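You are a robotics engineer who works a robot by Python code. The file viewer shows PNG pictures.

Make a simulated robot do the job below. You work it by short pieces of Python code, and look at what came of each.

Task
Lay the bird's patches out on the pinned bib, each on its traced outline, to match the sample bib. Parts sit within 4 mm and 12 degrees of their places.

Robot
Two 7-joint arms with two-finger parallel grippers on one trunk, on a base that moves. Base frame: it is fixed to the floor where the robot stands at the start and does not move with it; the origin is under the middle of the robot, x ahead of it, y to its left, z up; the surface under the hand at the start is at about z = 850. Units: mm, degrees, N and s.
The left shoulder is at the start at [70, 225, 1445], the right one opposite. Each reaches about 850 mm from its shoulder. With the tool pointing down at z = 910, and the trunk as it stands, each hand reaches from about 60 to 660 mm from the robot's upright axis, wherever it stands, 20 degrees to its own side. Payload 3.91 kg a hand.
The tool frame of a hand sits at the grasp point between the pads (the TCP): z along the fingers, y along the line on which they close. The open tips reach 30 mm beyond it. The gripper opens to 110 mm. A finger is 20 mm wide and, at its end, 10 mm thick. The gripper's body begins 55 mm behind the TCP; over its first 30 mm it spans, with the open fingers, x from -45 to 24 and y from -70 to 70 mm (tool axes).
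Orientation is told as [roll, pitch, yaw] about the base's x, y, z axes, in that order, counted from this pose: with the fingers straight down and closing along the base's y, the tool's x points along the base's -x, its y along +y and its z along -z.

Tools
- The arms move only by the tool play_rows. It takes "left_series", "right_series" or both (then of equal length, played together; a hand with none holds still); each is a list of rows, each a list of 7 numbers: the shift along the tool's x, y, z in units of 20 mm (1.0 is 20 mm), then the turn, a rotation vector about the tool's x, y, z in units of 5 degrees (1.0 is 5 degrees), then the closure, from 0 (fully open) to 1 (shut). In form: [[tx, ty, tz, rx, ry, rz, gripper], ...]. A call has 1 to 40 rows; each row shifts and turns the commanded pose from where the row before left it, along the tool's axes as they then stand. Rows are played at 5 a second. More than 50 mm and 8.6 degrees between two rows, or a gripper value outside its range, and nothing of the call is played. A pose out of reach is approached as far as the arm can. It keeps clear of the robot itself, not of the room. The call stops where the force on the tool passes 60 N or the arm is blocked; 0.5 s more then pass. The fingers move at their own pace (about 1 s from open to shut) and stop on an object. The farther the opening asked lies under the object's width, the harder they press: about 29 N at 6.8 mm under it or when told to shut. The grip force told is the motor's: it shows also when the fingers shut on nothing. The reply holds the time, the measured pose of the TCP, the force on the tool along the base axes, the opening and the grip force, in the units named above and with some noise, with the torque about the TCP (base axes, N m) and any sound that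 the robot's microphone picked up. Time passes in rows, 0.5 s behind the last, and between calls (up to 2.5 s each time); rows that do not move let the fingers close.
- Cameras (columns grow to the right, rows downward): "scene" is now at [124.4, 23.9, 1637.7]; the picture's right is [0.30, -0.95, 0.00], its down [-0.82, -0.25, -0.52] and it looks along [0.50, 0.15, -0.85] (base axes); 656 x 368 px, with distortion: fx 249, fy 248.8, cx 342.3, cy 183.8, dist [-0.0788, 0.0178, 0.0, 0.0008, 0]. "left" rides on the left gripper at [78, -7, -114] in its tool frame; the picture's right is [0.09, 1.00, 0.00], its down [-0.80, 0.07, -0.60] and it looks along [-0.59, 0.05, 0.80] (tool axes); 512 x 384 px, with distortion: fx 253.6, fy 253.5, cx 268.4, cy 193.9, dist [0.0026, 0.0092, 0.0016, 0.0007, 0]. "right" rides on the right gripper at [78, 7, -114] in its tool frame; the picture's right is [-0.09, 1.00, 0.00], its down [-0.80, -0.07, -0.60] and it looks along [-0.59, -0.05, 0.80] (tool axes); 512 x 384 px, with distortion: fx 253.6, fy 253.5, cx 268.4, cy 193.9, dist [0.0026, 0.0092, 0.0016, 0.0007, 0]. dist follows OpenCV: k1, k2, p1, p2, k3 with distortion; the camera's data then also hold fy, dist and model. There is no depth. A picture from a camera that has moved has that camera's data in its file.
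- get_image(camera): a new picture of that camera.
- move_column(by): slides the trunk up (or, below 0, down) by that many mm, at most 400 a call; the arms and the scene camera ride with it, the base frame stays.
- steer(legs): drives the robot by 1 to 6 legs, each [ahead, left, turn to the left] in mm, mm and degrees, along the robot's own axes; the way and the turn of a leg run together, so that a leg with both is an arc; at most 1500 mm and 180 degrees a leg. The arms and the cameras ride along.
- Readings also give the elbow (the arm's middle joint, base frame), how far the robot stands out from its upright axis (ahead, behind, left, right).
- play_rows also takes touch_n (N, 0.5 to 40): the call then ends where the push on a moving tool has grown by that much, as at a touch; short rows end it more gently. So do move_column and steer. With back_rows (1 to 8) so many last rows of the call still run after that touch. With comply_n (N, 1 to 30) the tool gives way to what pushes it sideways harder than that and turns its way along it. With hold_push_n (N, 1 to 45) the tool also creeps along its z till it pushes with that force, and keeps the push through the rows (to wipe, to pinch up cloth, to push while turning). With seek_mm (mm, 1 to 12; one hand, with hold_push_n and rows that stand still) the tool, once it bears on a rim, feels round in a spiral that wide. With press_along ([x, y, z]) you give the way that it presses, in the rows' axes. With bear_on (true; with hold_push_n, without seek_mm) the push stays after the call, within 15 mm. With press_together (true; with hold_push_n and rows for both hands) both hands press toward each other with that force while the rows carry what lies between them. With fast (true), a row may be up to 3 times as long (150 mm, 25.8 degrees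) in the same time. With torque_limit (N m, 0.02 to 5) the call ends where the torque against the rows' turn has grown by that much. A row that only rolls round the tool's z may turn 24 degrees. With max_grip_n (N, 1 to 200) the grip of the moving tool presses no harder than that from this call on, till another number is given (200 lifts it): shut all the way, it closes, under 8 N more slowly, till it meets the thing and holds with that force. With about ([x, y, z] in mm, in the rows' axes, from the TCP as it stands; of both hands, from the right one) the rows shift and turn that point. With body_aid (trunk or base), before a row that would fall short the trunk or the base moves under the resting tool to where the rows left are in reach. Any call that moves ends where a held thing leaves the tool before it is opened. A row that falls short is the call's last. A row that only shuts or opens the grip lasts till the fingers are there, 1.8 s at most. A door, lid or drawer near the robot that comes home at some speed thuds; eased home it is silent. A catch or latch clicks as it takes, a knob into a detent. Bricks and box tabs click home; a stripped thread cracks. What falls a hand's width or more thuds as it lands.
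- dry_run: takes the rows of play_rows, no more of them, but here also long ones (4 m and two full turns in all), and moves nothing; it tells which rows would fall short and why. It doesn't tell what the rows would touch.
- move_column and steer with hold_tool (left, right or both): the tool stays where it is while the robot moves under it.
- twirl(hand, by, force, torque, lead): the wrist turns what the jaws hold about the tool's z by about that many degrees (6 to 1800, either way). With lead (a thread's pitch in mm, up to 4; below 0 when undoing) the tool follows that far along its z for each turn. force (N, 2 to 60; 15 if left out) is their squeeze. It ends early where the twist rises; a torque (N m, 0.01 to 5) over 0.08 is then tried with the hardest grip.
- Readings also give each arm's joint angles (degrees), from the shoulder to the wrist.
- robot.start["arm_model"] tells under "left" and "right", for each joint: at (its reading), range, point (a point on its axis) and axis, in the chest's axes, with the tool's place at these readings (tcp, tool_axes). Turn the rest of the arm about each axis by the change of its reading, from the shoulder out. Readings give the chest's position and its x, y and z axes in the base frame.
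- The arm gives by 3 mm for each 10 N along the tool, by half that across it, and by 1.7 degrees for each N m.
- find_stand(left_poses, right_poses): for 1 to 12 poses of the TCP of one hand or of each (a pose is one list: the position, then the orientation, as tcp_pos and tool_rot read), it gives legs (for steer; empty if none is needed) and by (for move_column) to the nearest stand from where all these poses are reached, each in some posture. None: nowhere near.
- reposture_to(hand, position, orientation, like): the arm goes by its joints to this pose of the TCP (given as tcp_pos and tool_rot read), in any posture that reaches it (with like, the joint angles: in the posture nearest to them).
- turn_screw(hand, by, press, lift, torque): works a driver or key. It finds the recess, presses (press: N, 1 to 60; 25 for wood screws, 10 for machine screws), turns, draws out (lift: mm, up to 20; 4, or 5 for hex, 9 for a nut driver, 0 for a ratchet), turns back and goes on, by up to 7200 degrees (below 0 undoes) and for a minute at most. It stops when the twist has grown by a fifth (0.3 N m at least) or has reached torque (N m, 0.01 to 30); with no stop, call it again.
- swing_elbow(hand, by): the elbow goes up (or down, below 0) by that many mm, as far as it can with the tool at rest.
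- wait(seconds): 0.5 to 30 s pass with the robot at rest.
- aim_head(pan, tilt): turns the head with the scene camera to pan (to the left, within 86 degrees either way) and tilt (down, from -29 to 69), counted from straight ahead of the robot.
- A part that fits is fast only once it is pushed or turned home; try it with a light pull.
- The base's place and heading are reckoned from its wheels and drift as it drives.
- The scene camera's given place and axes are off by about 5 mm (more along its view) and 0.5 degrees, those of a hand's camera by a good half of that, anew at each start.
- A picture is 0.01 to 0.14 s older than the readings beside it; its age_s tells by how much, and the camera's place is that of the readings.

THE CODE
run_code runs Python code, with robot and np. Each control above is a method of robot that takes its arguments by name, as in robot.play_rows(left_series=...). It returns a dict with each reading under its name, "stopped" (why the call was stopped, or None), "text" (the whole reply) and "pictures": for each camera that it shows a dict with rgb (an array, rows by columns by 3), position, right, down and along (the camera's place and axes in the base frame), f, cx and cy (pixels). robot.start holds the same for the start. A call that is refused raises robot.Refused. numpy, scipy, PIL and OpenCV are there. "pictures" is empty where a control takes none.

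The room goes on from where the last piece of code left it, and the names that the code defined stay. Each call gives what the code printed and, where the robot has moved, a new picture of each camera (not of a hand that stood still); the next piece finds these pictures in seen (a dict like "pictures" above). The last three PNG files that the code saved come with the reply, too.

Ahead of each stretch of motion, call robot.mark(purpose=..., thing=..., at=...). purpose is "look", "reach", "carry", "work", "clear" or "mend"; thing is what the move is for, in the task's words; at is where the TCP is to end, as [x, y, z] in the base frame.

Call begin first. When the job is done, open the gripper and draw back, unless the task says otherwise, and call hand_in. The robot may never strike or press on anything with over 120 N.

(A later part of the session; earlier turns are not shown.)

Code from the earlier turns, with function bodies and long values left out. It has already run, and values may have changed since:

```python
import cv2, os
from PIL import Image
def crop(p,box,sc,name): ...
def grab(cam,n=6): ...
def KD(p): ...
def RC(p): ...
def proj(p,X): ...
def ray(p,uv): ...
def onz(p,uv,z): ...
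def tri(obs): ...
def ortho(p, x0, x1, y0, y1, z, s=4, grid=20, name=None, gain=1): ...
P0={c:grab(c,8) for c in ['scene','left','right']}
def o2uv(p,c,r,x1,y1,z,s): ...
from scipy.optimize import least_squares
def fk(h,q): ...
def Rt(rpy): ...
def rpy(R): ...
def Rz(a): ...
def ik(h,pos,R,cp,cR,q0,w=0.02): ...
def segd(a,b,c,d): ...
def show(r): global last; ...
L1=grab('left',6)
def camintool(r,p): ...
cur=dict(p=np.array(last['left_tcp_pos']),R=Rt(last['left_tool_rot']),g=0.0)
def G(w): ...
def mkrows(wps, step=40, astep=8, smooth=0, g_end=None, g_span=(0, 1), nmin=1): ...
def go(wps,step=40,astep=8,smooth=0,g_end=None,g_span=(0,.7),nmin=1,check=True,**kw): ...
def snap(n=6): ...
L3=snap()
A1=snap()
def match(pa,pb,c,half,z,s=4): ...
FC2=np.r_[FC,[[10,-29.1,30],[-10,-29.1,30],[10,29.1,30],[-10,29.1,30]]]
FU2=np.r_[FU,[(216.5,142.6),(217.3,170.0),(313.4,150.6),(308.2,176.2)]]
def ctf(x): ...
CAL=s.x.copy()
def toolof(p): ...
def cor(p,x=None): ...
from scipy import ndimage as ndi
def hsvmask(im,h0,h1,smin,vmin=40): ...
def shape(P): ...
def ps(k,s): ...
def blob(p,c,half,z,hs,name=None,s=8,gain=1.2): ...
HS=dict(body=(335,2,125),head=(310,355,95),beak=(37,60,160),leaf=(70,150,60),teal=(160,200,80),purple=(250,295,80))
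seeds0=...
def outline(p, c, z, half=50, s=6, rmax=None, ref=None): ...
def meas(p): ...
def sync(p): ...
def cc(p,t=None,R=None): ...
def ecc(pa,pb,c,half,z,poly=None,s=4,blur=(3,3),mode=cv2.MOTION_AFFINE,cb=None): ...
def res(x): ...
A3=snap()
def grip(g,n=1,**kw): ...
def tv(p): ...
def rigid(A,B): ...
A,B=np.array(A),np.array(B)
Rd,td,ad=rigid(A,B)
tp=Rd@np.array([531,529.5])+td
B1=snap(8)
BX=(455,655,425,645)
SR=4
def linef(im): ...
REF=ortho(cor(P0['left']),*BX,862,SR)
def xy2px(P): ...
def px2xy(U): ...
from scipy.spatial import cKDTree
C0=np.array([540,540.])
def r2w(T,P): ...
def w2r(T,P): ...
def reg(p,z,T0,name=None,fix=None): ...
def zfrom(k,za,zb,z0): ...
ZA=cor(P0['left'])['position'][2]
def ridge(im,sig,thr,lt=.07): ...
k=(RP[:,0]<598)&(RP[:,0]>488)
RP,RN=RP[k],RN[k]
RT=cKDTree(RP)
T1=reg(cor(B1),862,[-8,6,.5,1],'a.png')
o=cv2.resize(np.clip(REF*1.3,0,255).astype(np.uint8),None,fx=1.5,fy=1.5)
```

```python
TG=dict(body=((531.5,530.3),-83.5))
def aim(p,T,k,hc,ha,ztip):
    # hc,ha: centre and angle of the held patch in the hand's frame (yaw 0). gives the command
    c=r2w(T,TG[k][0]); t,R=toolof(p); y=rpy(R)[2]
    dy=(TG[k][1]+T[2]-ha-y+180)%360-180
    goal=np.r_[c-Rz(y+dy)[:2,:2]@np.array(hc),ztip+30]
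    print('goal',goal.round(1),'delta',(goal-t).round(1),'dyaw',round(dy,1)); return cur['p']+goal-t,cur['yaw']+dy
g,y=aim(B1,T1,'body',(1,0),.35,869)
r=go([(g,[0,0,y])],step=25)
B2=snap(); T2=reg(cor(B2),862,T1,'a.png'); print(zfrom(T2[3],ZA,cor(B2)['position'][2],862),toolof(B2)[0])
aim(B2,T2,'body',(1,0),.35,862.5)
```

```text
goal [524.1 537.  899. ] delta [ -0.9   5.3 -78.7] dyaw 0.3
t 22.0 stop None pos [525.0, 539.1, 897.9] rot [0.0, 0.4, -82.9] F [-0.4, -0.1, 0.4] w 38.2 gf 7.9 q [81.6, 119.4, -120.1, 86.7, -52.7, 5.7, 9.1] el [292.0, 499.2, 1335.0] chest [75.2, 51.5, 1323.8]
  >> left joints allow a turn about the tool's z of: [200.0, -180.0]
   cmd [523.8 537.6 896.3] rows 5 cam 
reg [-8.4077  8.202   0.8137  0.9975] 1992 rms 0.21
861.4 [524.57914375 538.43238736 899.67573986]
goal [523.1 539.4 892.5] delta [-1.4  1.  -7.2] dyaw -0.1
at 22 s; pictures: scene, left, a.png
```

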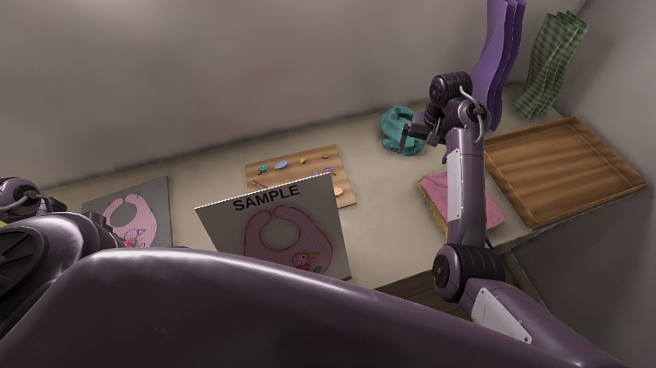

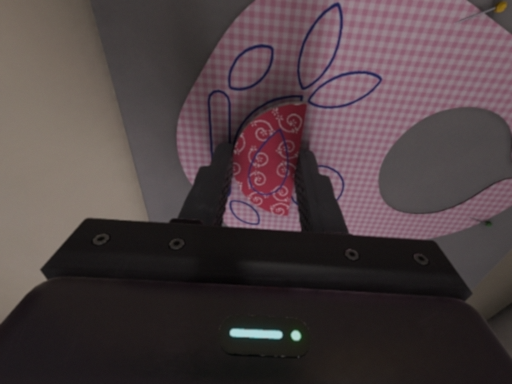

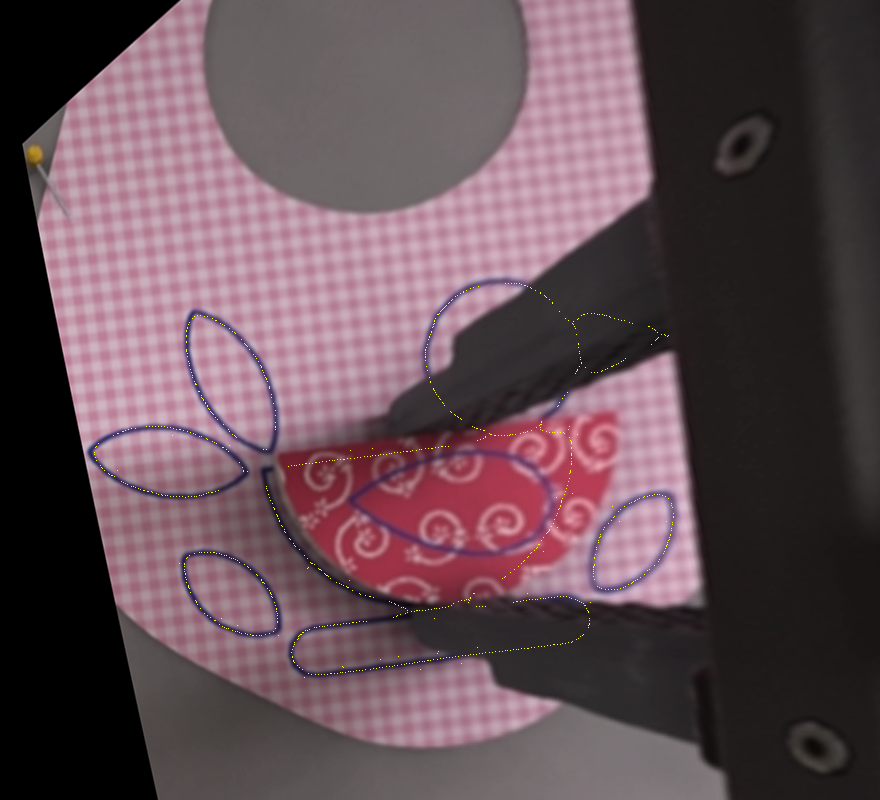

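```python
def setdown(g,y,extra=2.0,touch=2.0,pitch=None):
    # g: command at which the touch is expected
    e=[0,0,y] if pitch is None else pitch
    a=g+np.array([0,0,2.]); rows,new=mkrows([(a,e)],step=4)
    n=int(round((2+extra)/.67)); d=new['R'].T@np.array([0,0,-.67])/20
    rows+=[[*map(float,d),0,0,0,cur['g']]]*n
    r=robot.play_rows(left_series=rows,touch_n=touch); cur.update(new); cur['p']=a-np.array([0,0,.67*n]); show(r); print('rows',len(rows),'slow',n,'end',cur['p'].round(1)); return r
g,y=aim(B2,T2,'body',(1,0),.35,861.6)
r=setdown(g,y,extra=2.5)
B3=snap(); T3=reg(cor(B3),862,T2,'a.png')
def height(p,T,z=862): return (cor(p)['position'][2]-z)/T[3]-(144-CAL[2])
print('tip height',height(B2,T2),height(B3,T3)); aim(B3,T3,'body',(1,0),.35,862)
```

```text
goal [523.1 539.4 891.6] delta [-1.4  1.  -8.1] dyaw -0.1
t 23.2 stop stopped in row 4 (left hand): the force on the tool changed by as much as was asked; the commanded pose now lies on the row's line, as far along as the tool got pos [522.6, 539.3, 893.2] rot [0.0, 0.4, -82.9] F [-0.8, -0.1, -0.5] w 38.2 gf 8.7 q [81.7, 119.0, -121.2, 86.4, -51.7, 5.8, 9.2] el [291.7, 499.8, 1331.8] chest [74.9, 51.4, 1323.7]
  >> left joints allow a turn about the tool's z of: [200.0, -180.0]
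  >> stopped in row 4 (left hand): the force on the tool changed by as much as was asked; the commanded pose now lies on the row's line, as far along as the tool got
rows 9 slow 7 end [522.4 538.6 885.5]
reg [-6.9515  8.7683  0.7606  0.9918] 1880 rms 0.25
tip height 8.472829983975629 3.071538049173455
goal [524.6 540.  892. ] delta [-0.1  0.7 -1.6] dyaw -0.2
at 23 s; pictures: scene, left, a.png
```

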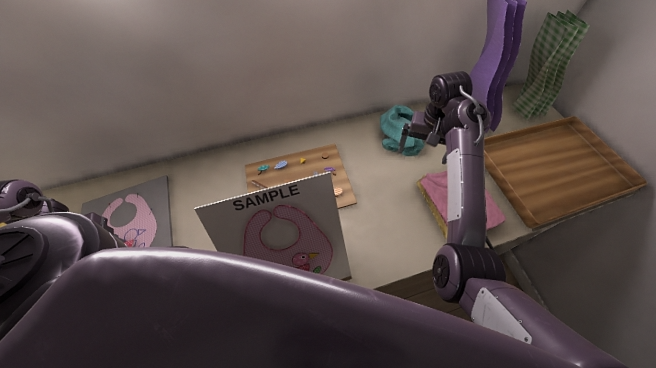

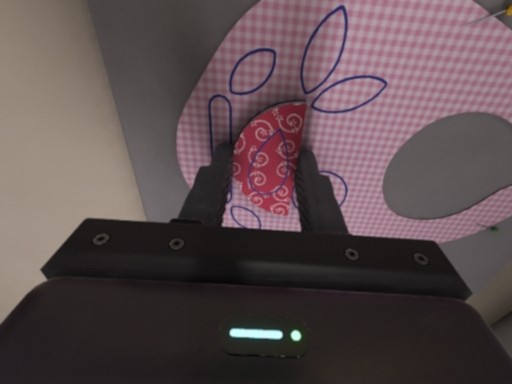

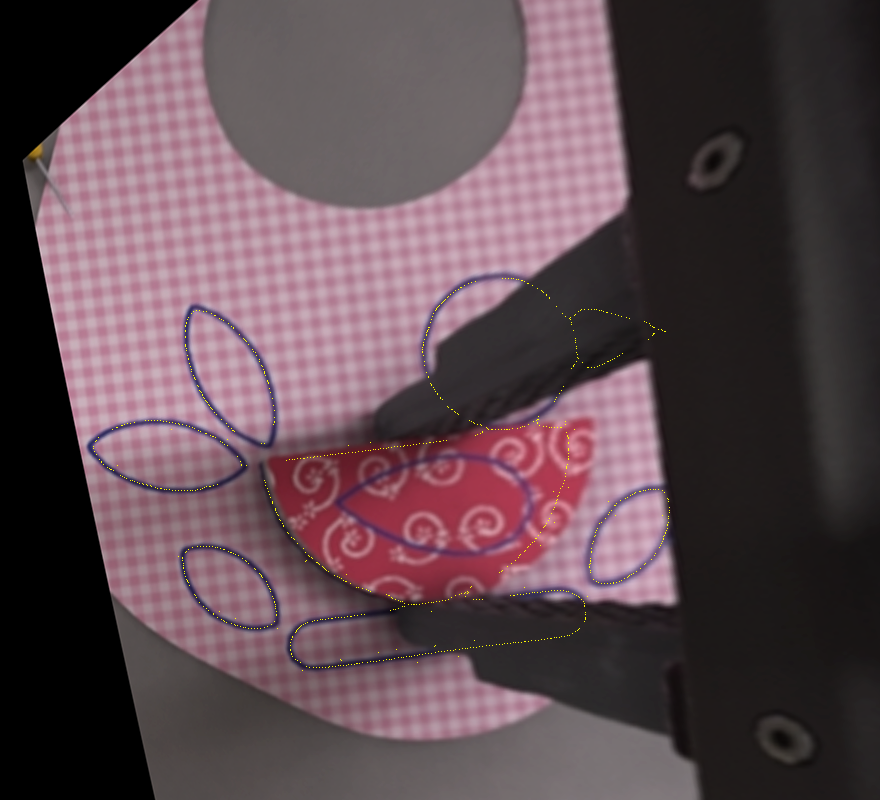

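```python
cur['p']=np.array([522.4,538.6,890.9])
d=cur['R'].T@np.array([0,0.1,-.67])/20
r=robot.play_rows(left_series=[[*map(float,d),0,0,0,1.0]]*6,touch_n=4);show(r)
B4=snap(); T4=reg(cor(B4),862,T3,'a.png'); print('tip height',height(B4,T4),toolof(B4)[0]); aim(B4,T4,'body',(1,0),.35,862)
print(ecc(tv(B2),tv(B4),(1,0),16,5.5))
```

```text
t 24.5 stop stopped in row 4 (left hand): the force on the tool changed by as much as was asked; the commanded pose now lies on the row's line, as far along as the tool got pos [522.3, 541.4, 892.7] rot [0.0, 0.4, -82.9] F [-0.3, -0.2, -0.7] w 38.2 gf 8.3 q [81.6, 119.1, -121.2, 86.3, -51.5, 5.9, 9.1] el [291.7, 499.8, 1331.8] chest [75.0, 51.3, 1323.7]
  >> left joints allow a turn about the tool's z of: [200.0, -180.0]
  >> stopped in row 4 (left hand): the force on the tool changed by as much as was asked; the commanded pose now lies on the row's line, as far along as the tool got
reg [-7.5933  7.9502  0.9103  0.9885] 1728 rms 0.2
tip height 2.9451866934273028 [523.84361832 539.05292171 893.07690693]
goal [524.  539.2 892. ] delta [ 0.2  0.2 -1.1] dyaw -0.1
(0.9994388615790916, array([[ 1.0005139e+00, -2.0466722e-04],
       [-2.6024130e-04,  9.9968481e-01]], dtype=float32), array([0.00758628, 0.01431085]))
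at 25 s; pictures: scene, a.png
```

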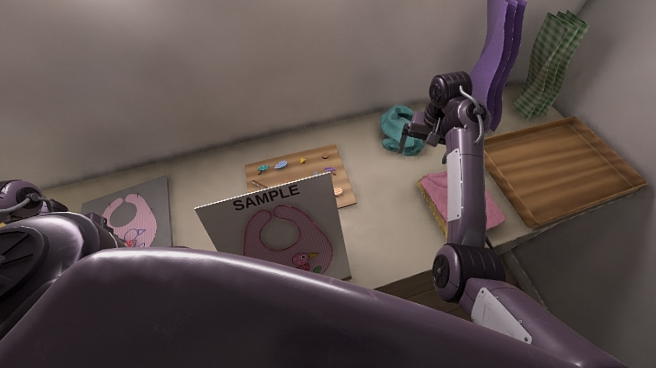

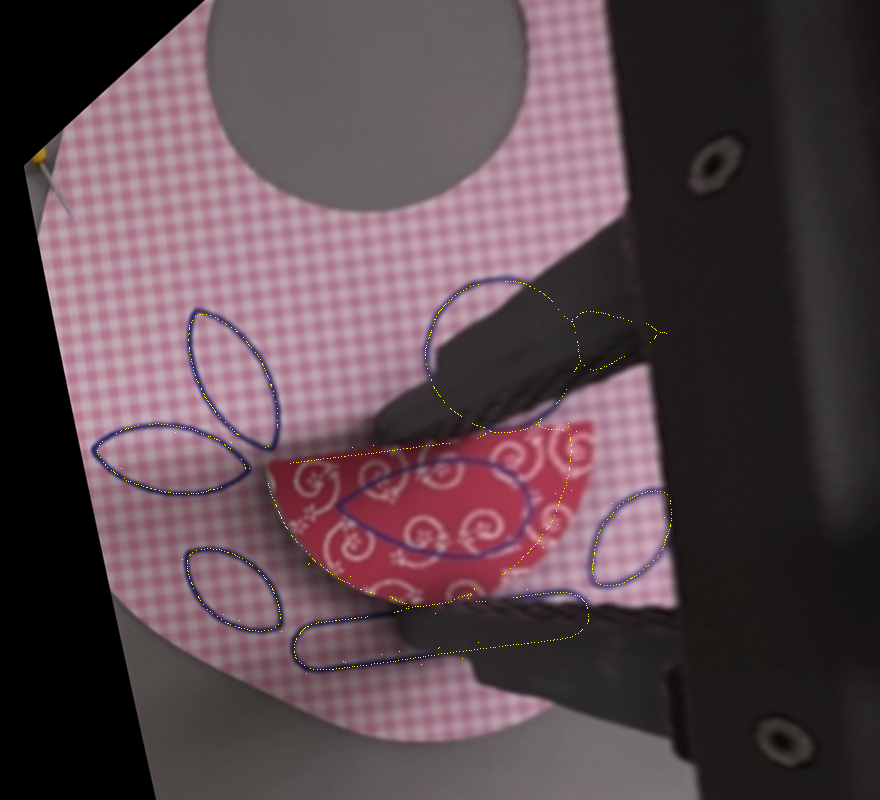

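```python
cur['p']=np.array([522.4,538.9,890.8])
robot.mark(purpose='clear',thing='body patch',at=[523,539,945])
r=grip(G(48))
B5=snap()
r=go([([523,537,940],[0,0,cur['yaw']])],step=20,g_end=G(70),g_span=(.3,1))
B6=snap(8); T6=reg(cor(B6),862,T4,'a.png'); print(height(B6,T6))
T5=reg(cor(B5),862,T4); print(height(B5,T5),ecc(tv(B4),tv(B5),(1,0),16,5.5))
ortho(cor(B6),470,600,450,630,866,6,name='b.png',gain=1.2)
```

```text
t 25.1 stop None pos [522.4, 541.0, 892.7] rot [-0.1, 0.4, -82.9] F [0.1, -0.4, 1.0] w 48.5 gf 0.1 q [81.6, 119.0, -121.2, 86.3, -51.6, 5.9, 9.2] el [291.7, 499.8, 1331.8] chest [74.9, 51.3, 1323.7]
  >> left joints allow a turn about the tool's z of: [200.0, -180.0]
t 26.3 stop None pos [523.0, 538.5, 942.8] rot [0.2, 0.3, -82.8] F [0.5, 0.7, -0.1] w 69.9 gf 0.2 q [77.2, 123.8, -109.9, 91.5, -58.9, 6.0, 8.9] el [272.9, 498.0, 1351.2] chest [74.9, 51.3, 1323.7]
  >> left joints allow a turn about the tool's z of: [200.0, -170.0]
   cmd [523. 537. 940.] rows 4 cam 
reg [-6.7695  8.187   0.8983  0.9929] 2427 rms 0.19
51.86339521449406
reg [-7.3587  7.9027  0.8792  0.9881] 1965 rms 0.2
3.1124565665033685 (0.9546173871168098, array([[ 9.6314412e-01, -8.8234531e-04],
       [-6.0166288e-03,  9.6185553e-01]], dtype=float32), array([-2.87551856, -0.86706829]))
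at 26 s; pictures: scene, left, a.png, b.png
```

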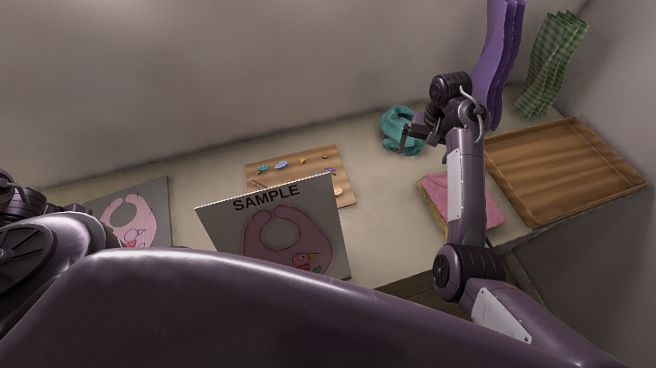

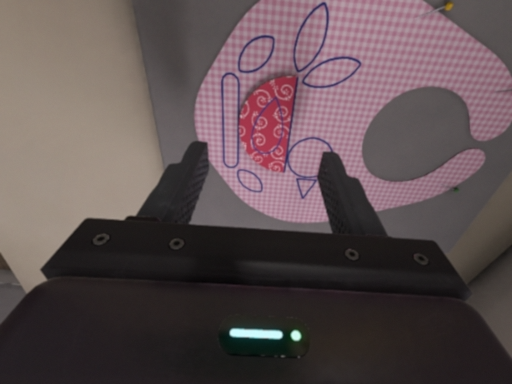

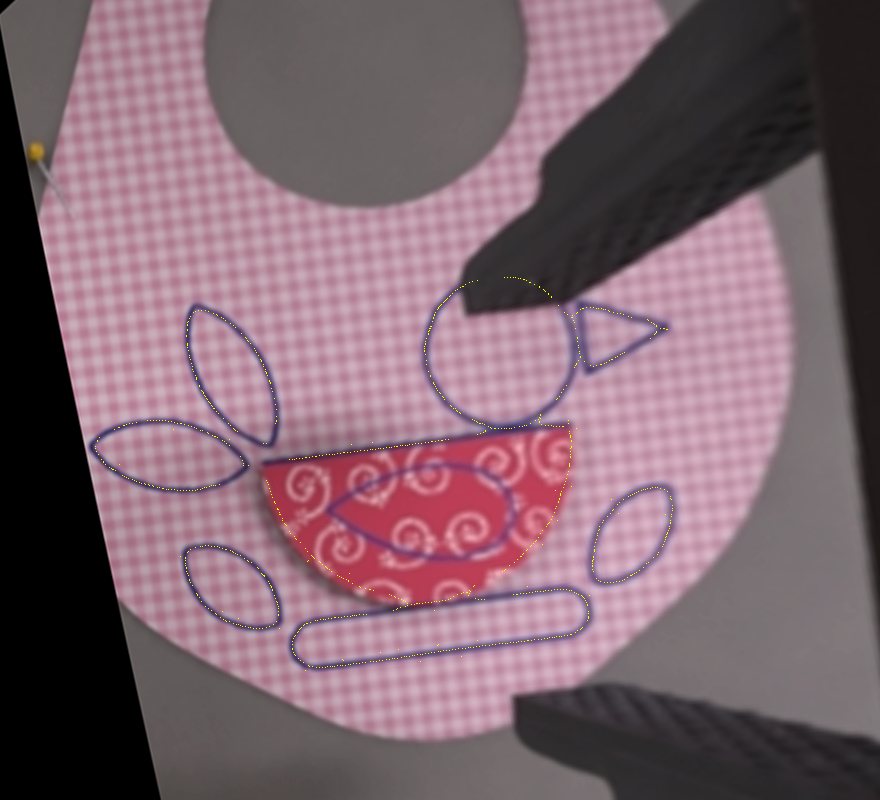

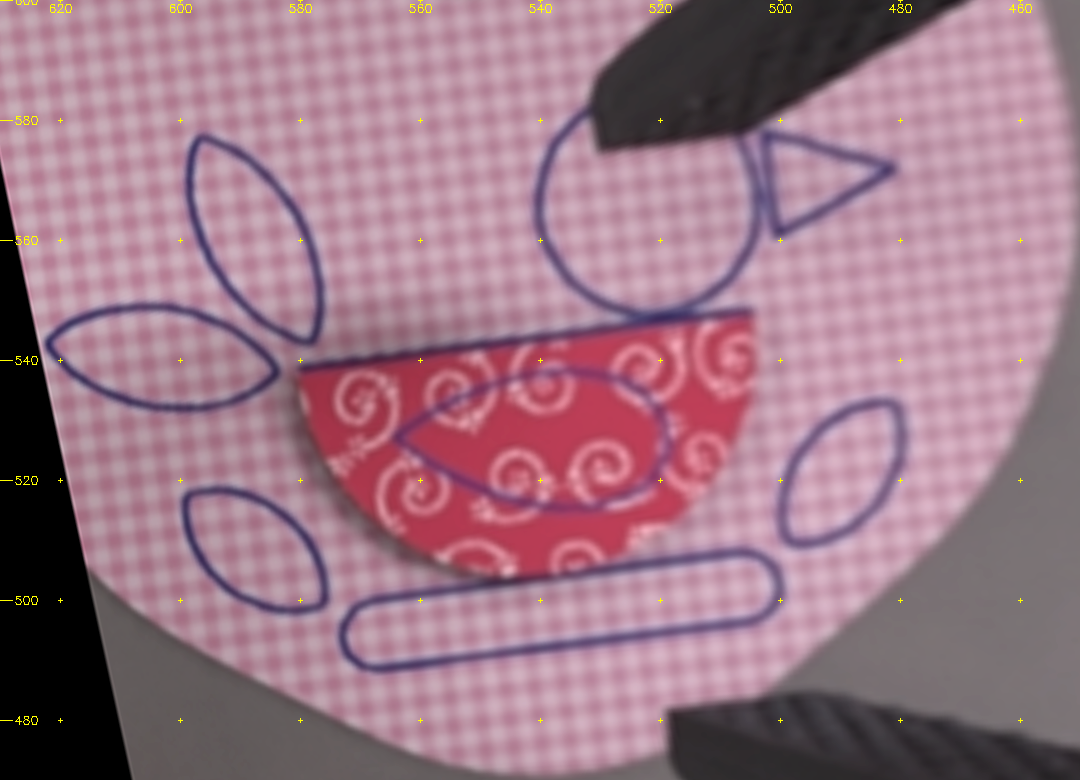

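```python
def r_(x):
    F=FC2.copy(); F[:,1]+=np.sign(F[:,1])*x[6]; F[:,0]+=np.sign(F[:,0])*x[7]
    return np.r_[(proj(ctf(x),F)-FU2).ravel()/.4,x[:2]/3,(x[2]-.8)/.2,x[3:6]/.2]
s=least_squares(r_,np.zeros(8)); print(s.x.round(2),s.fun.round(1)); CAL=s.x[:6].copy()
ZB=862.5
for p in (B1,B2,B4,B6):
    T=reg(cor(p),ZB,T4); print(round(height(p,T,ZB),2),round(meas(p)[2]-30-ZB,2))
def strip(p,c,ang,z,hl=45,hw=16,s=8):
    u=np.array([np.cos(np.radians(ang)),np.sin(np.radians(ang)),0]); n=np.array([u[1],-u[0],0])
    a,b=np.meshgrid(np.arange(-hl,hl,1/s),np.arange(-hw,hw,1/s)); X=np.r_[c,z]+a[...,None]*u+b[...,None]*n
    uv=proj(p,X).astype(np.float32); d=p['position']-np.r_[c,z]
    print('view tan',round(d@n/d[2],3),round(d@u/d[2],3))
    return cv2.remap(p['rgb'],uv[...,0],uv[...,1],cv2.INTER_CUBIC)
Image.fromarray(np.clip(np.vstack([strip(cor(p),c,44,865) for p,c in [(L3,(624,131)),(A1,(624,131)),(A3,(624,131)),(L1,(624,127))]]+[strip(P0['right'],(624,124),44,865)])*1.3,0,255).astype(np.uint8)).save('a.png')
```

```text
[ 0.57  2.56  0.82 -0.07  0.04  0.09  0.97 -0.46] [-0.2  0.6  0.1 -0.2  0.1 -0.2 -0.8  1.1 -0.1  0.3  0.3 -1.2  0.7 -0.5
 -0.   0.   0.2  0.9  0.1 -0.3  0.2  0.4]
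reg [-7.5667  7.0309  0.8715  1.009 ] 2034 rms 0.18
82.96 85.16
reg [-8.3834  8.6725  0.7955  1.0098] 2015 rms 0.21
6.14 6.29
reg [-7.5147  8.311   0.9001  1.002 ] 1741 rms 0.22
0.52 0.39
reg [-6.8197  9.1004  0.8814  1.0027] 2473 rms 0.2
49.5 49.94
view tan -0.111 0.18
view tan 0.064 -0.057
view tan 0.118 -0.06
view tan -0.846 0.115
view tan 0.141 -0.553
at 26 s; pictures: a.png
```

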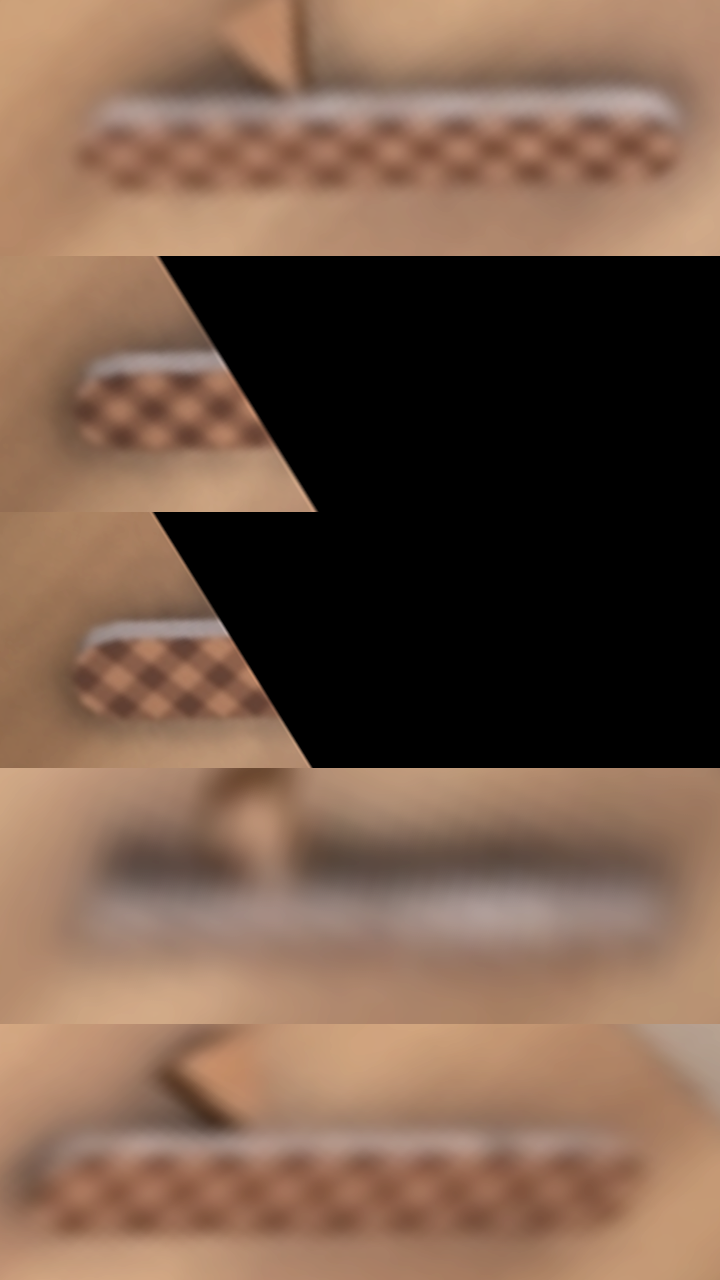

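```python
eB=[0,-41,-225.2]; RB=Rt(eB); cB=np.array([627.4,131.1,865.4])
gB=cB+2.5*RB[:,2]-4.6*RB[:,0]-30*RB[:,2]; print(gB,RB[:,0],RB[:,2])
cp=np.array(last['chest position']);cR=np.array(last['chest axes']).T
q,e,P=ik('left',gB,RB,cp,cR,np.array([90,55,-122,90,-50,0,-70.]));print(q.round(),e,P[3:].round())
wp=[([545,470,985],[0,0,-100]),([630,220,990],[0,-25,-200]),(gB+[0,0,30],eB)]
rows,_=mkrows(wp,smooth=.7,g_end=G(92)); print(len(rows),robot.dry_run(left_series=rows)['text'])
```

```text
[637.66649171 120.7615833  889.17238499] [ 0.53179419 -0.53551983 -0.65605903] [-0.46228164  0.46552029 -0.75470958]
[  84.   22. -144.   49.  -81.   40.  -83.] 15.483363460240643 [[ 540.  132. 1277.]
 [ 698.  -14. 1089.]
 [ 712.   41. 1040.]
 [ 689.   65.  996.]
 [ 632.  123.  888.]]
21 left hand would fall short: row 18, 19, 20, 21 (row 18: joint 1, 2 at its end (1 is at the shoulder); short by 3.0 mm and 1.0 degrees; another posture of the arm reaches the last pose; with body_aid the robot looks for a place from which the rows are in reach)
at 26 s; pictures: scene
```

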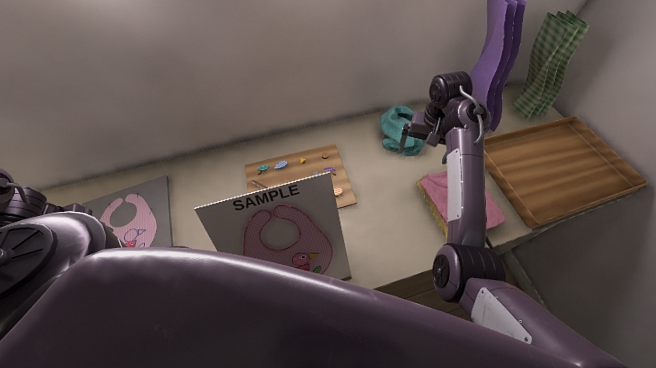

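```python
for al in (18,22,26):
    eB=[0,-al,-225.2]; RB=Rt(eB); s_=(5.45-.5-2.5*np.cos(np.radians(al)))/np.sin(np.radians(al))
    gB=cB+2.5*RB[:,2]-(10-s_)*RB[:,0]-30*RB[:,2]
    q,e,P=ik('left',gB,RB,cp,cR,np.array([90,55,-122,90,-50,0,-70.]));print(al,round(s_,1),gB.round(1),q.round(),round(e,1),P[3].round())
    wp=[([545,470,985],[0,0,-100]),([630,220,990],[0,-al*.6,-200]),(gB+[0,0,30],eB),(gB,eB)]
    rows,_=mkrows(wp,smooth=.7,g_end=G(92)); print(len(rows),robot.dry_run(left_series=rows)['text'])
```

```text
18 8.3 [632.3 126.2 892.1] [  90.   47. -127.   78.  -70.   13.  -71.] 0.0 [ 546.  255. 1310.]
21 every row is in reach
22 7.0 [632.7 125.7 892. ] [  88.   43. -128.   72.  -74.   17.  -73.] 0.0 [ 549.  234. 1305.]
21 left hand would fall short: row 20, 21 (row 20: joint 1, 2 at its end (1 is at the shoulder); short by 26.0 mm and 3.0 degrees; another posture of the arm reaches the last pose; with body_aid the robot looks for a place from which the rows are in reach)
26 6.2 [633.5 125.  891.8] [  87.   38. -128.   66.  -77.   21.  -76.] 0.0 [ 550.  212. 1298.]
21 left hand would fall short: row 19, 20, 21 (row 19: joint 1, 2 at its end (1 is at the shoulder); short by 11.0 mm and 2.0 degrees; another posture of the arm reaches the last pose; with body_aid the robot looks for a place from which the rows are in reach)
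at 26 s; pictures: scene
```

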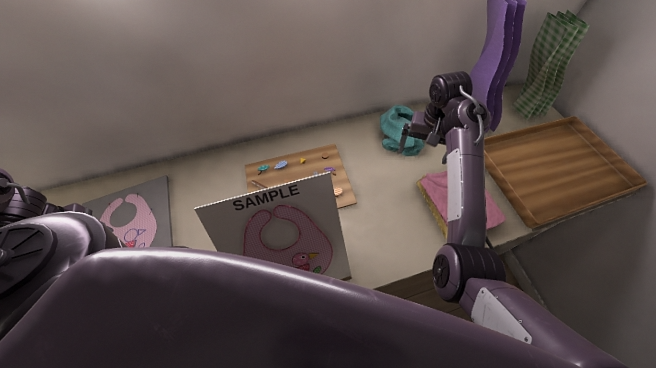

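```python
al=24
eB=[0,-al,-225.2]; RB=Rt(eB); s_=6.6
gB=cB+2.5*RB[:,2]-(10-s_)*RB[:,0]-30*RB[:,2]
for nm,wp,st in [('low',[([560,470,940],[0,0,-100]),([630,220,945],[0,-al*.6,-200])],40),
              ('low2',[([600,450,945],[0,0,-110]),([640,220,945],[0,-al*.6,-200])],40),
              ('straight',[([626,150,945],[0,-al*.8,-220])],40),
              ('straightlow',[([626,150,930],[0,-al*.8,-220])],40),
              ('late',[([580,330,945],[0,0,-120]),([626,150,945],[0,-al*.8,-220])],40),
              ('high',[([560,470,985],[0,0,-100]),([626,150,985],[0,-al*.8,-220])],40)]:
    rows,_=mkrows(wp+[(gB+[0,0,30],eB),(gB,eB)],step=st,smooth=.7,g_end=G(92)); print(nm,len(rows),robot.dry_run(left_series=rows)['text'][:150])
```

```text
low 21 every row is in reach
low2 21 every row is in reach
straight 21 every row is in reach
straightlow 21 every row is in reach
late 22 every row is in reach
high 22 left hand would fall short: row 14, 21, 22 (row 14: joint 5 at its end (1 is at the shoulder); short by 21.0 mm and 8.0 degrees; another posture of th
at 26 s; pictures: scene
```

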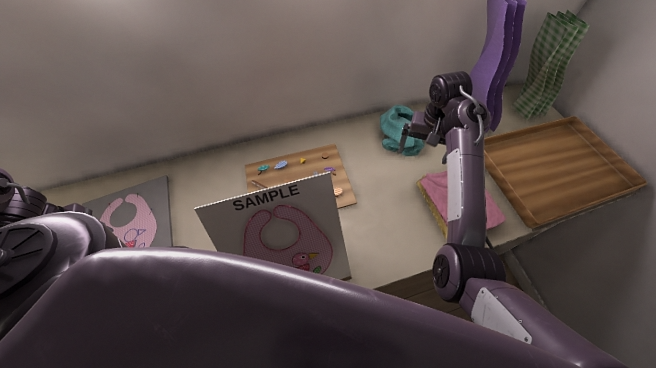

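```python
robot.mark(purpose='reach',thing='branch patch',at=[float(v) for v in gB])
r=go([([570,450,942],[0,0,-105]),([630,200,945],[0,-al*.7,-208]),(gB+[0,0,22],eB)],smooth=.7,g_end=G(92))
C1=snap(8); print(toolof(C1)[0],rpy(toolof(C1)[1]))
ortho(cor(C1),560,720,50,200,866,6,name='a.png',gain=1.2)
Image.fromarray(np.clip(strip(cor(C1),cB[:2],44.8,867,hl=55,hw=25)*1.3,0,255).astype(np.uint8)).save('b.png')
```

```text
t 30.8 stop None pos [633.1, 127.4, 915.0] rot [-0.2, -24.3, 134.7] F [0.3, -0.3, -0.7] w 90.8 gf 0.0 q [89.0, 45.0, -122.9, 74.6, -80.6, 14.9, -74.4] el [551.6, 242.3, 1308.3] chest [76.5, 49.6, 1322.9]
  >> left joints allow a turn about the tool's z of: [100.0, -240.0]
   cmd [633.1 125.4 913.9] rows 20 cam 
[633.10319077 127.03402741 915.17565444] [ -0.23383281 -24.34983802 134.69855378]
view tan 1.053 0.042
at 31 s; pictures: scene, left, a.png, b.png
```

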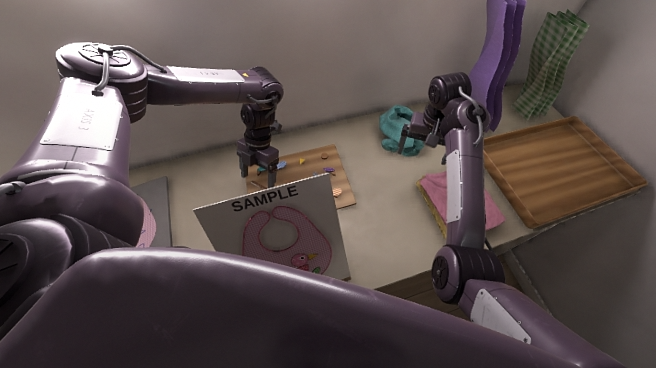

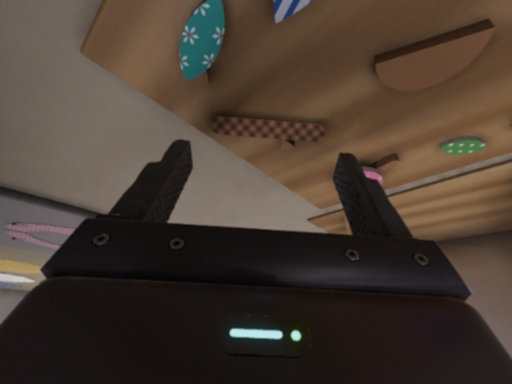

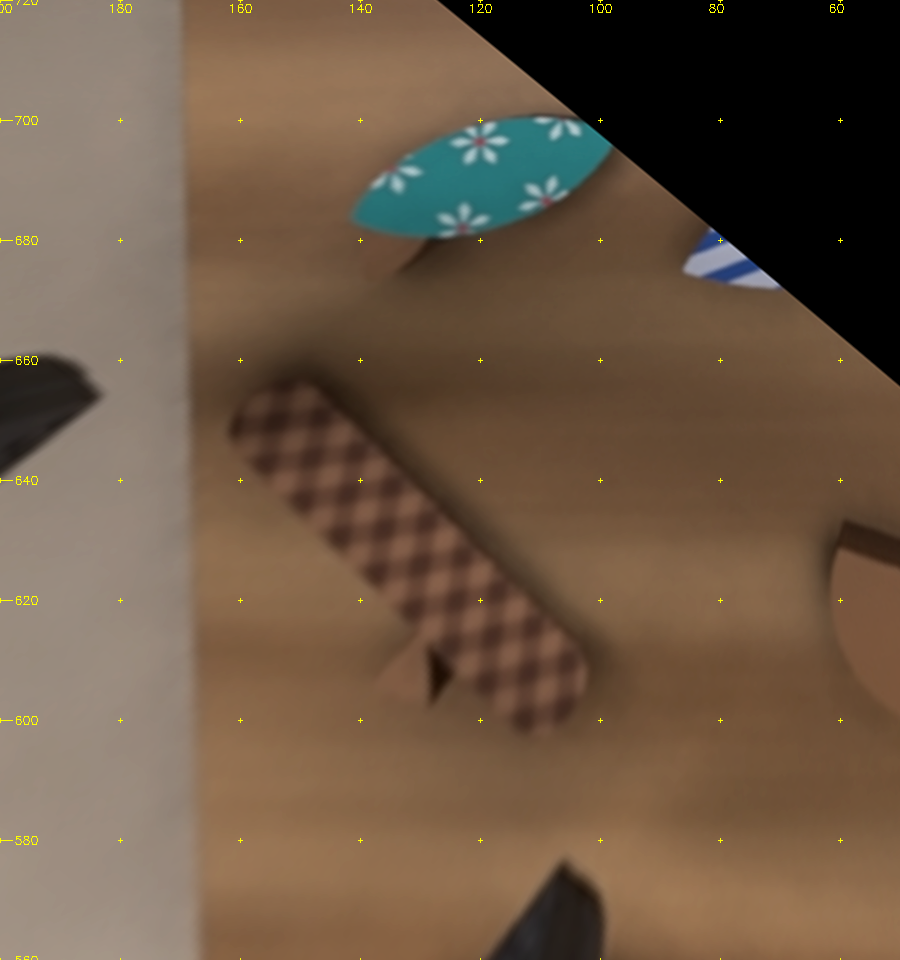

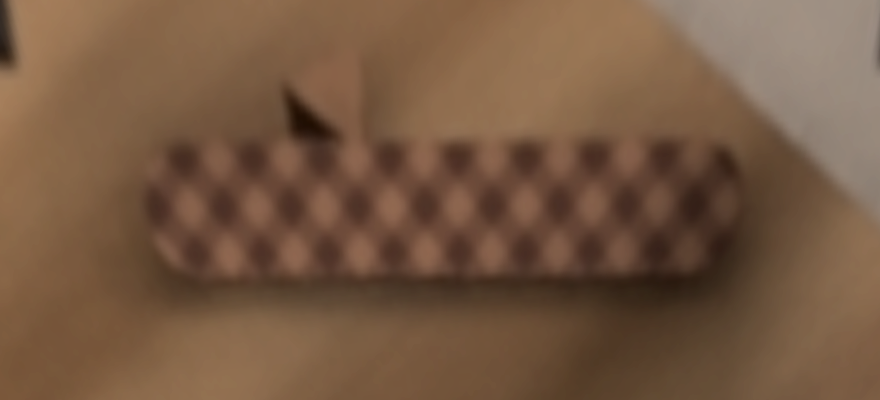

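```python
import re
def setdown(g,y,extra=2.0,touch=3.0,pitch=None,g_end=None):
    # g: command at which the touch is expected
    e=[0,0,y] if pitch is None else pitch
    a=g+np.array([0,0,2.]); rows,new=mkrows([(a,e)],step=4.8,g_end=g_end); n0=len(rows)
    n=int(round((2+extra)/.8)); d=new['R'].T@np.array([0,0,-.8])/20
    rows+=[[*map(float,d),0,0,0,new['g']]]*n
    z0=last['left_tcp_pos'][2]-cur['p'][2]
    r=robot.play_rows(left_series=rows,touch_n=touch); cur.update(new); cur['p']=a-np.array([0,0,.8*n])
    if r['stopped']:
        k=int(re.search(r'row (\d+)',r['stopped']).group(1))
        cur['p'][2]=a[2]-.8*(k-n0-3) if k-n0>=3 else r['left_tcp_pos'][2]-z0
    show(r); print('rows',n0,'+',n,'cmd',cur['p'].round(1)); return r
r=setdown(np.array([633.2,124.3,890.2]),None,extra=1.2,pitch=eB,g_end=G(86))
C2=snap(); print(toolof(C2)[0])
crop(np.clip(C2['rgb']*2.,0,255).astype(np.uint8),(170,100,370,200),6,'a.png')
```

```text
t 33.0 stop None pos [633.1, 124.1, 890.2] rot [-0.1, -24.3, 134.7] F [0.2, -0.3, -0.5] w 84.9 gf 0.1 q [85.5, 42.8, -123.0, 70.9, -78.0, 15.1, -74.9] el [549.7, 233.8, 1293.2] chest [76.6, 49.6, 1323.3]
  >> left joints allow a turn about the tool's z of: [100.0, -250.0]
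rows 6 + 4 cmd [633.2 124.3 889. ]
[633.09558997 122.9489791  889.9377176 ]
at 33 s; pictures: scene, left, a.png
```

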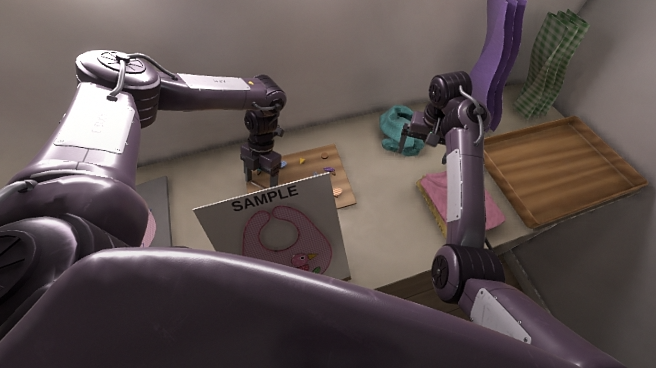

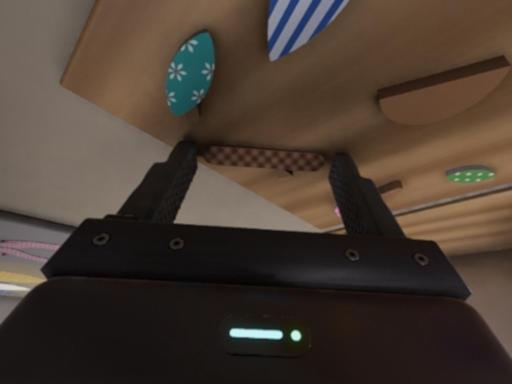

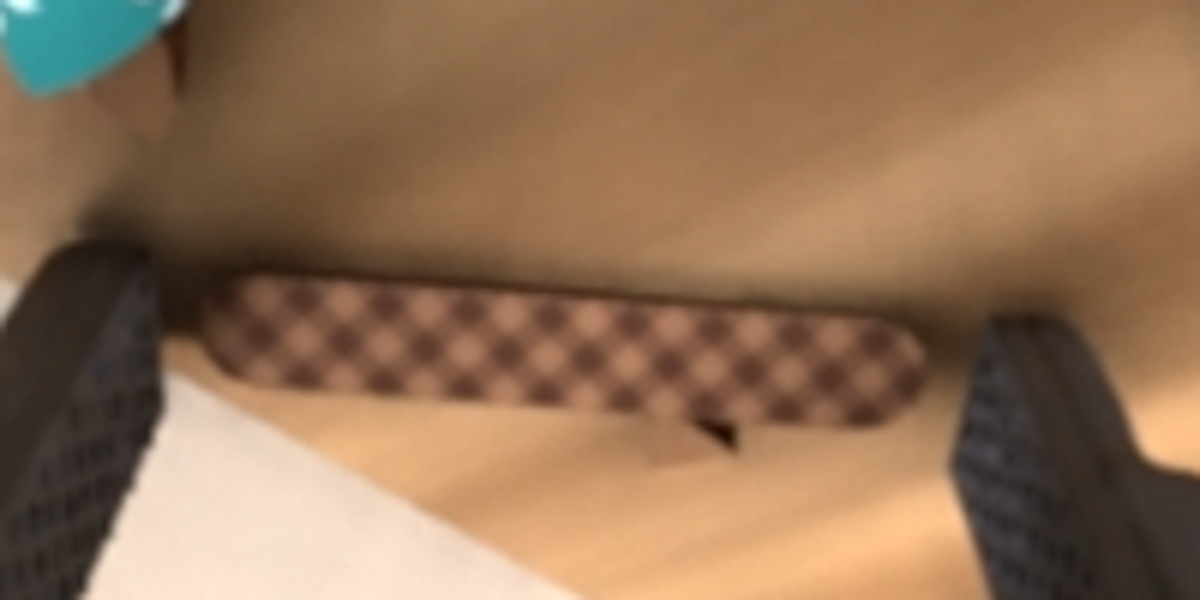

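```python
uv=[(170+198/6-.5,100+318/6-.5),(170+932/6-.5,100+375/6-.5)]
for z in (2,4,6,8):
    X=onz(tv(C2),uv,z); print(z,X.round(1).tolist(),np.linalg.norm(X[0]-X[1]).round(1))
X=onz(tv(C2),uv,3)
if np.linalg.norm(X[0]-X[1])>75:
    r=grip(1.0,max_grip_n=8); C3=snap()
    crop(np.clip(C3['rgb']*2.,0,255).astype(np.uint8),(170,100,370,200),6,'a.png')
```

```text
2 [[-3.2, -38.5, 2.0], [-3.1, 38.2, 2.0]] 76.7
4 [[-4.3, -38.0, 4.0], [-4.2, 37.6, 4.0]] 75.6
6 [[-5.3, -37.5, 6.0], [-5.3, 37.0, 6.0]] 74.5
8 [[-6.4, -37.1, 8.0], [-6.3, 36.4, 8.0]] 73.4
t 34.2 stop None pos [633.2, 123.9, 889.7] rot [-0.1, -24.1, 134.7] F [0.6, -0.7, 0.9] w 75.2 gf 5.8 q [85.5, 43.0, -123.0, 71.0, -77.8, 15.0, -74.8] el [550.2, 230.9, 1294.7] chest [76.6, 49.6, 1323.3]
  >> left joints allow a turn about the tool's z of: [100.0, -250.0]
at 34 s; pictures: scene, left, a.png
```

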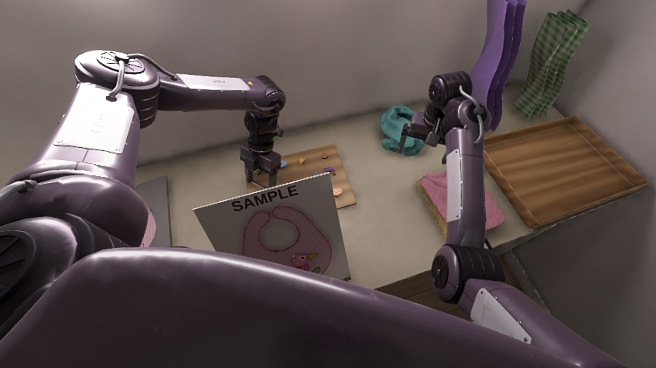

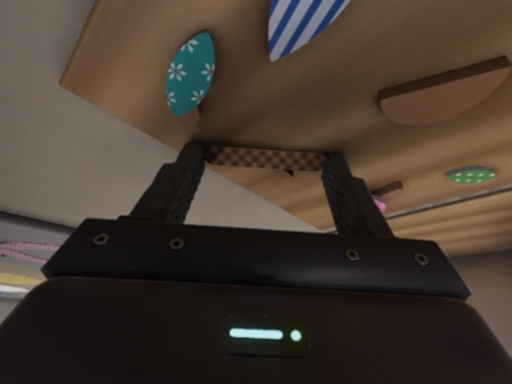

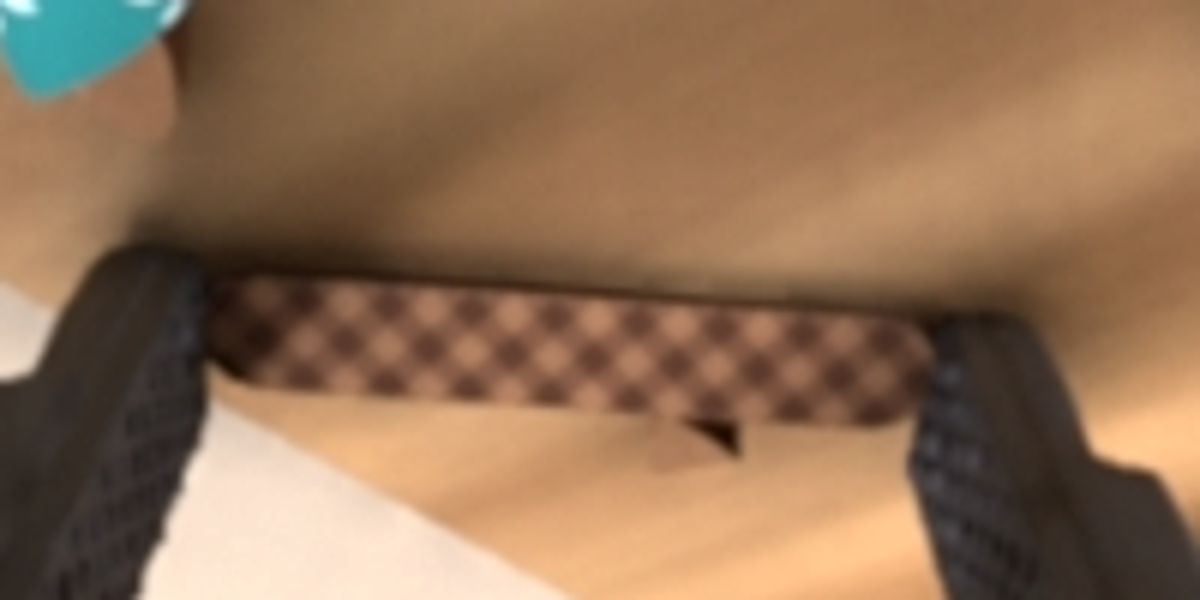

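```python
T6=reg(cor(B6),ZB,T4)
def outline2(p,T,c,z=None):
    Q,QN=ridge(ortho(p,*BX,ZB if z is None else z,SR),1.6,.75); Q=w2r(T,Q); d=Q-c
    a=np.degrees(np.arctan2(d[:,1],d[:,0]))%360; r=np.linalg.norm(d,axis=1); P=[]
    for b in range(0,360,4):
        k=np.nonzero((a>=b)&(a<b+4)&(r<42))[0]
        if len(k): P.append(Q[k[np.argmin(r[k])]])
    P=np.array(P); r=np.linalg.norm(P-c,axis=1); P=P[abs(r-ndi.median_filter(r,7,mode='wrap'))<5]
    return shape(P)
OL={k:outline2(cor(B6),T6,np.array(c)) for k,c in seeds0.items() if k not in('body',)}
for k in OL: ps(k,OL[k])
P=OL['head']['P']; s=least_squares(lambda x:np.linalg.norm(P-x[:2],axis=1)-x[2],[574,510,19],loss='cauchy',f_scale=.3); print('head',s.x)
TW=np.array([-7.6,8.3,.87,1.004])
TG['branch']=((504.2-1.7,527.1-.2),-83.5)
c=r2w(TW,TG['branch'][0])-Rz(-172.6)[:2,:2]@np.array([-2.95,0])
robot.mark(purpose='carry',thing='branch patch',at=[float(c[0]),float(c[1]),894])
r=go([([633,126,935],eB),([590,300,945],[0,-10,-198]),([c[0]-1,c[1]-8,940],[0,0,-172.6]),([c[0]-1,c[1]-1,902],[0,0,-172.6])],smooth=.5)
C4=snap(); T=reg(cor(C4),ZB,TW,'a.png'); print(height(C4,T,ZB),toolof(C4)[0]); aim(C4,T,'branch',(-2.95,0),90,864)
print(ecc(tv(C3),tv(C4),(-4.3,0),5,4))
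```

```text
reg [-6.8197  9.1004  0.8814  1.0027] 2473 rms 0.2
head c [572.3 511.4] box [571.3 511.8] ang 71.6 L 37.4 W 33.0 area 1015
beak c [577.5 483.2] box [577.9 480.9] ang -83.0 L 20.2 W 16.0 area 192
purple c [568.7 578.6] box [568.6 578.5] ang 28.3 L 38.6 W 16.8 area 472
teal c [548.8 594.8] box [548.8 594.7] ang 81.3 L 38.1 W 17.3 area 483
leafL c [515.3 579.4] box [515.2 579.4] ang 50.7 L 29.0 W 15.8 area 338
leafR c [527.  478.7] box [527.  478.6] ang -38.0 L 29.0 W 15.8 area 336
branch c [506.1 527.7] box [512.  527.8] ang -84.6 L 75.0 W 28.6 area 1010
head [573.82138436 511.0161893   18.7840751 ]
t 37.7 stop None pos [492.1, 534.1, 904.5] rot [-0.3, -0.3, -172.9] F [0.2, -0.4, 0.4] w 75.2 gf 6.2 q [87.8, 127.9, -120.2, 92.1, -58.1, -0.1, -85.4] el [247.1, 502.2, 1323.4] chest [75.8, 52.2, 1325.3]
  >> left joints allow a turn about the tool's z of: [100.0, -270.0]
   cmd [491.  533.2 902. ] rows 15 cam 
reg [-8.8493  8.3404  0.9057  1.008 ] 2021 rms 0.2
9.763059613311185 [492.53691689 532.87918085 903.85591615]
goal [490.6 534.2 894. ] delta [-1.9  1.3 -9.9] dyaw 0.4
(0.9422168368168515, array([[ 0.9783614 , -0.00320415],
       [ 0.06837798,  1.0194374 ]], dtype=float32), array([-0.04192521, -0.02996607]))
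at 38 s; pictures: scene, left, a.png
```

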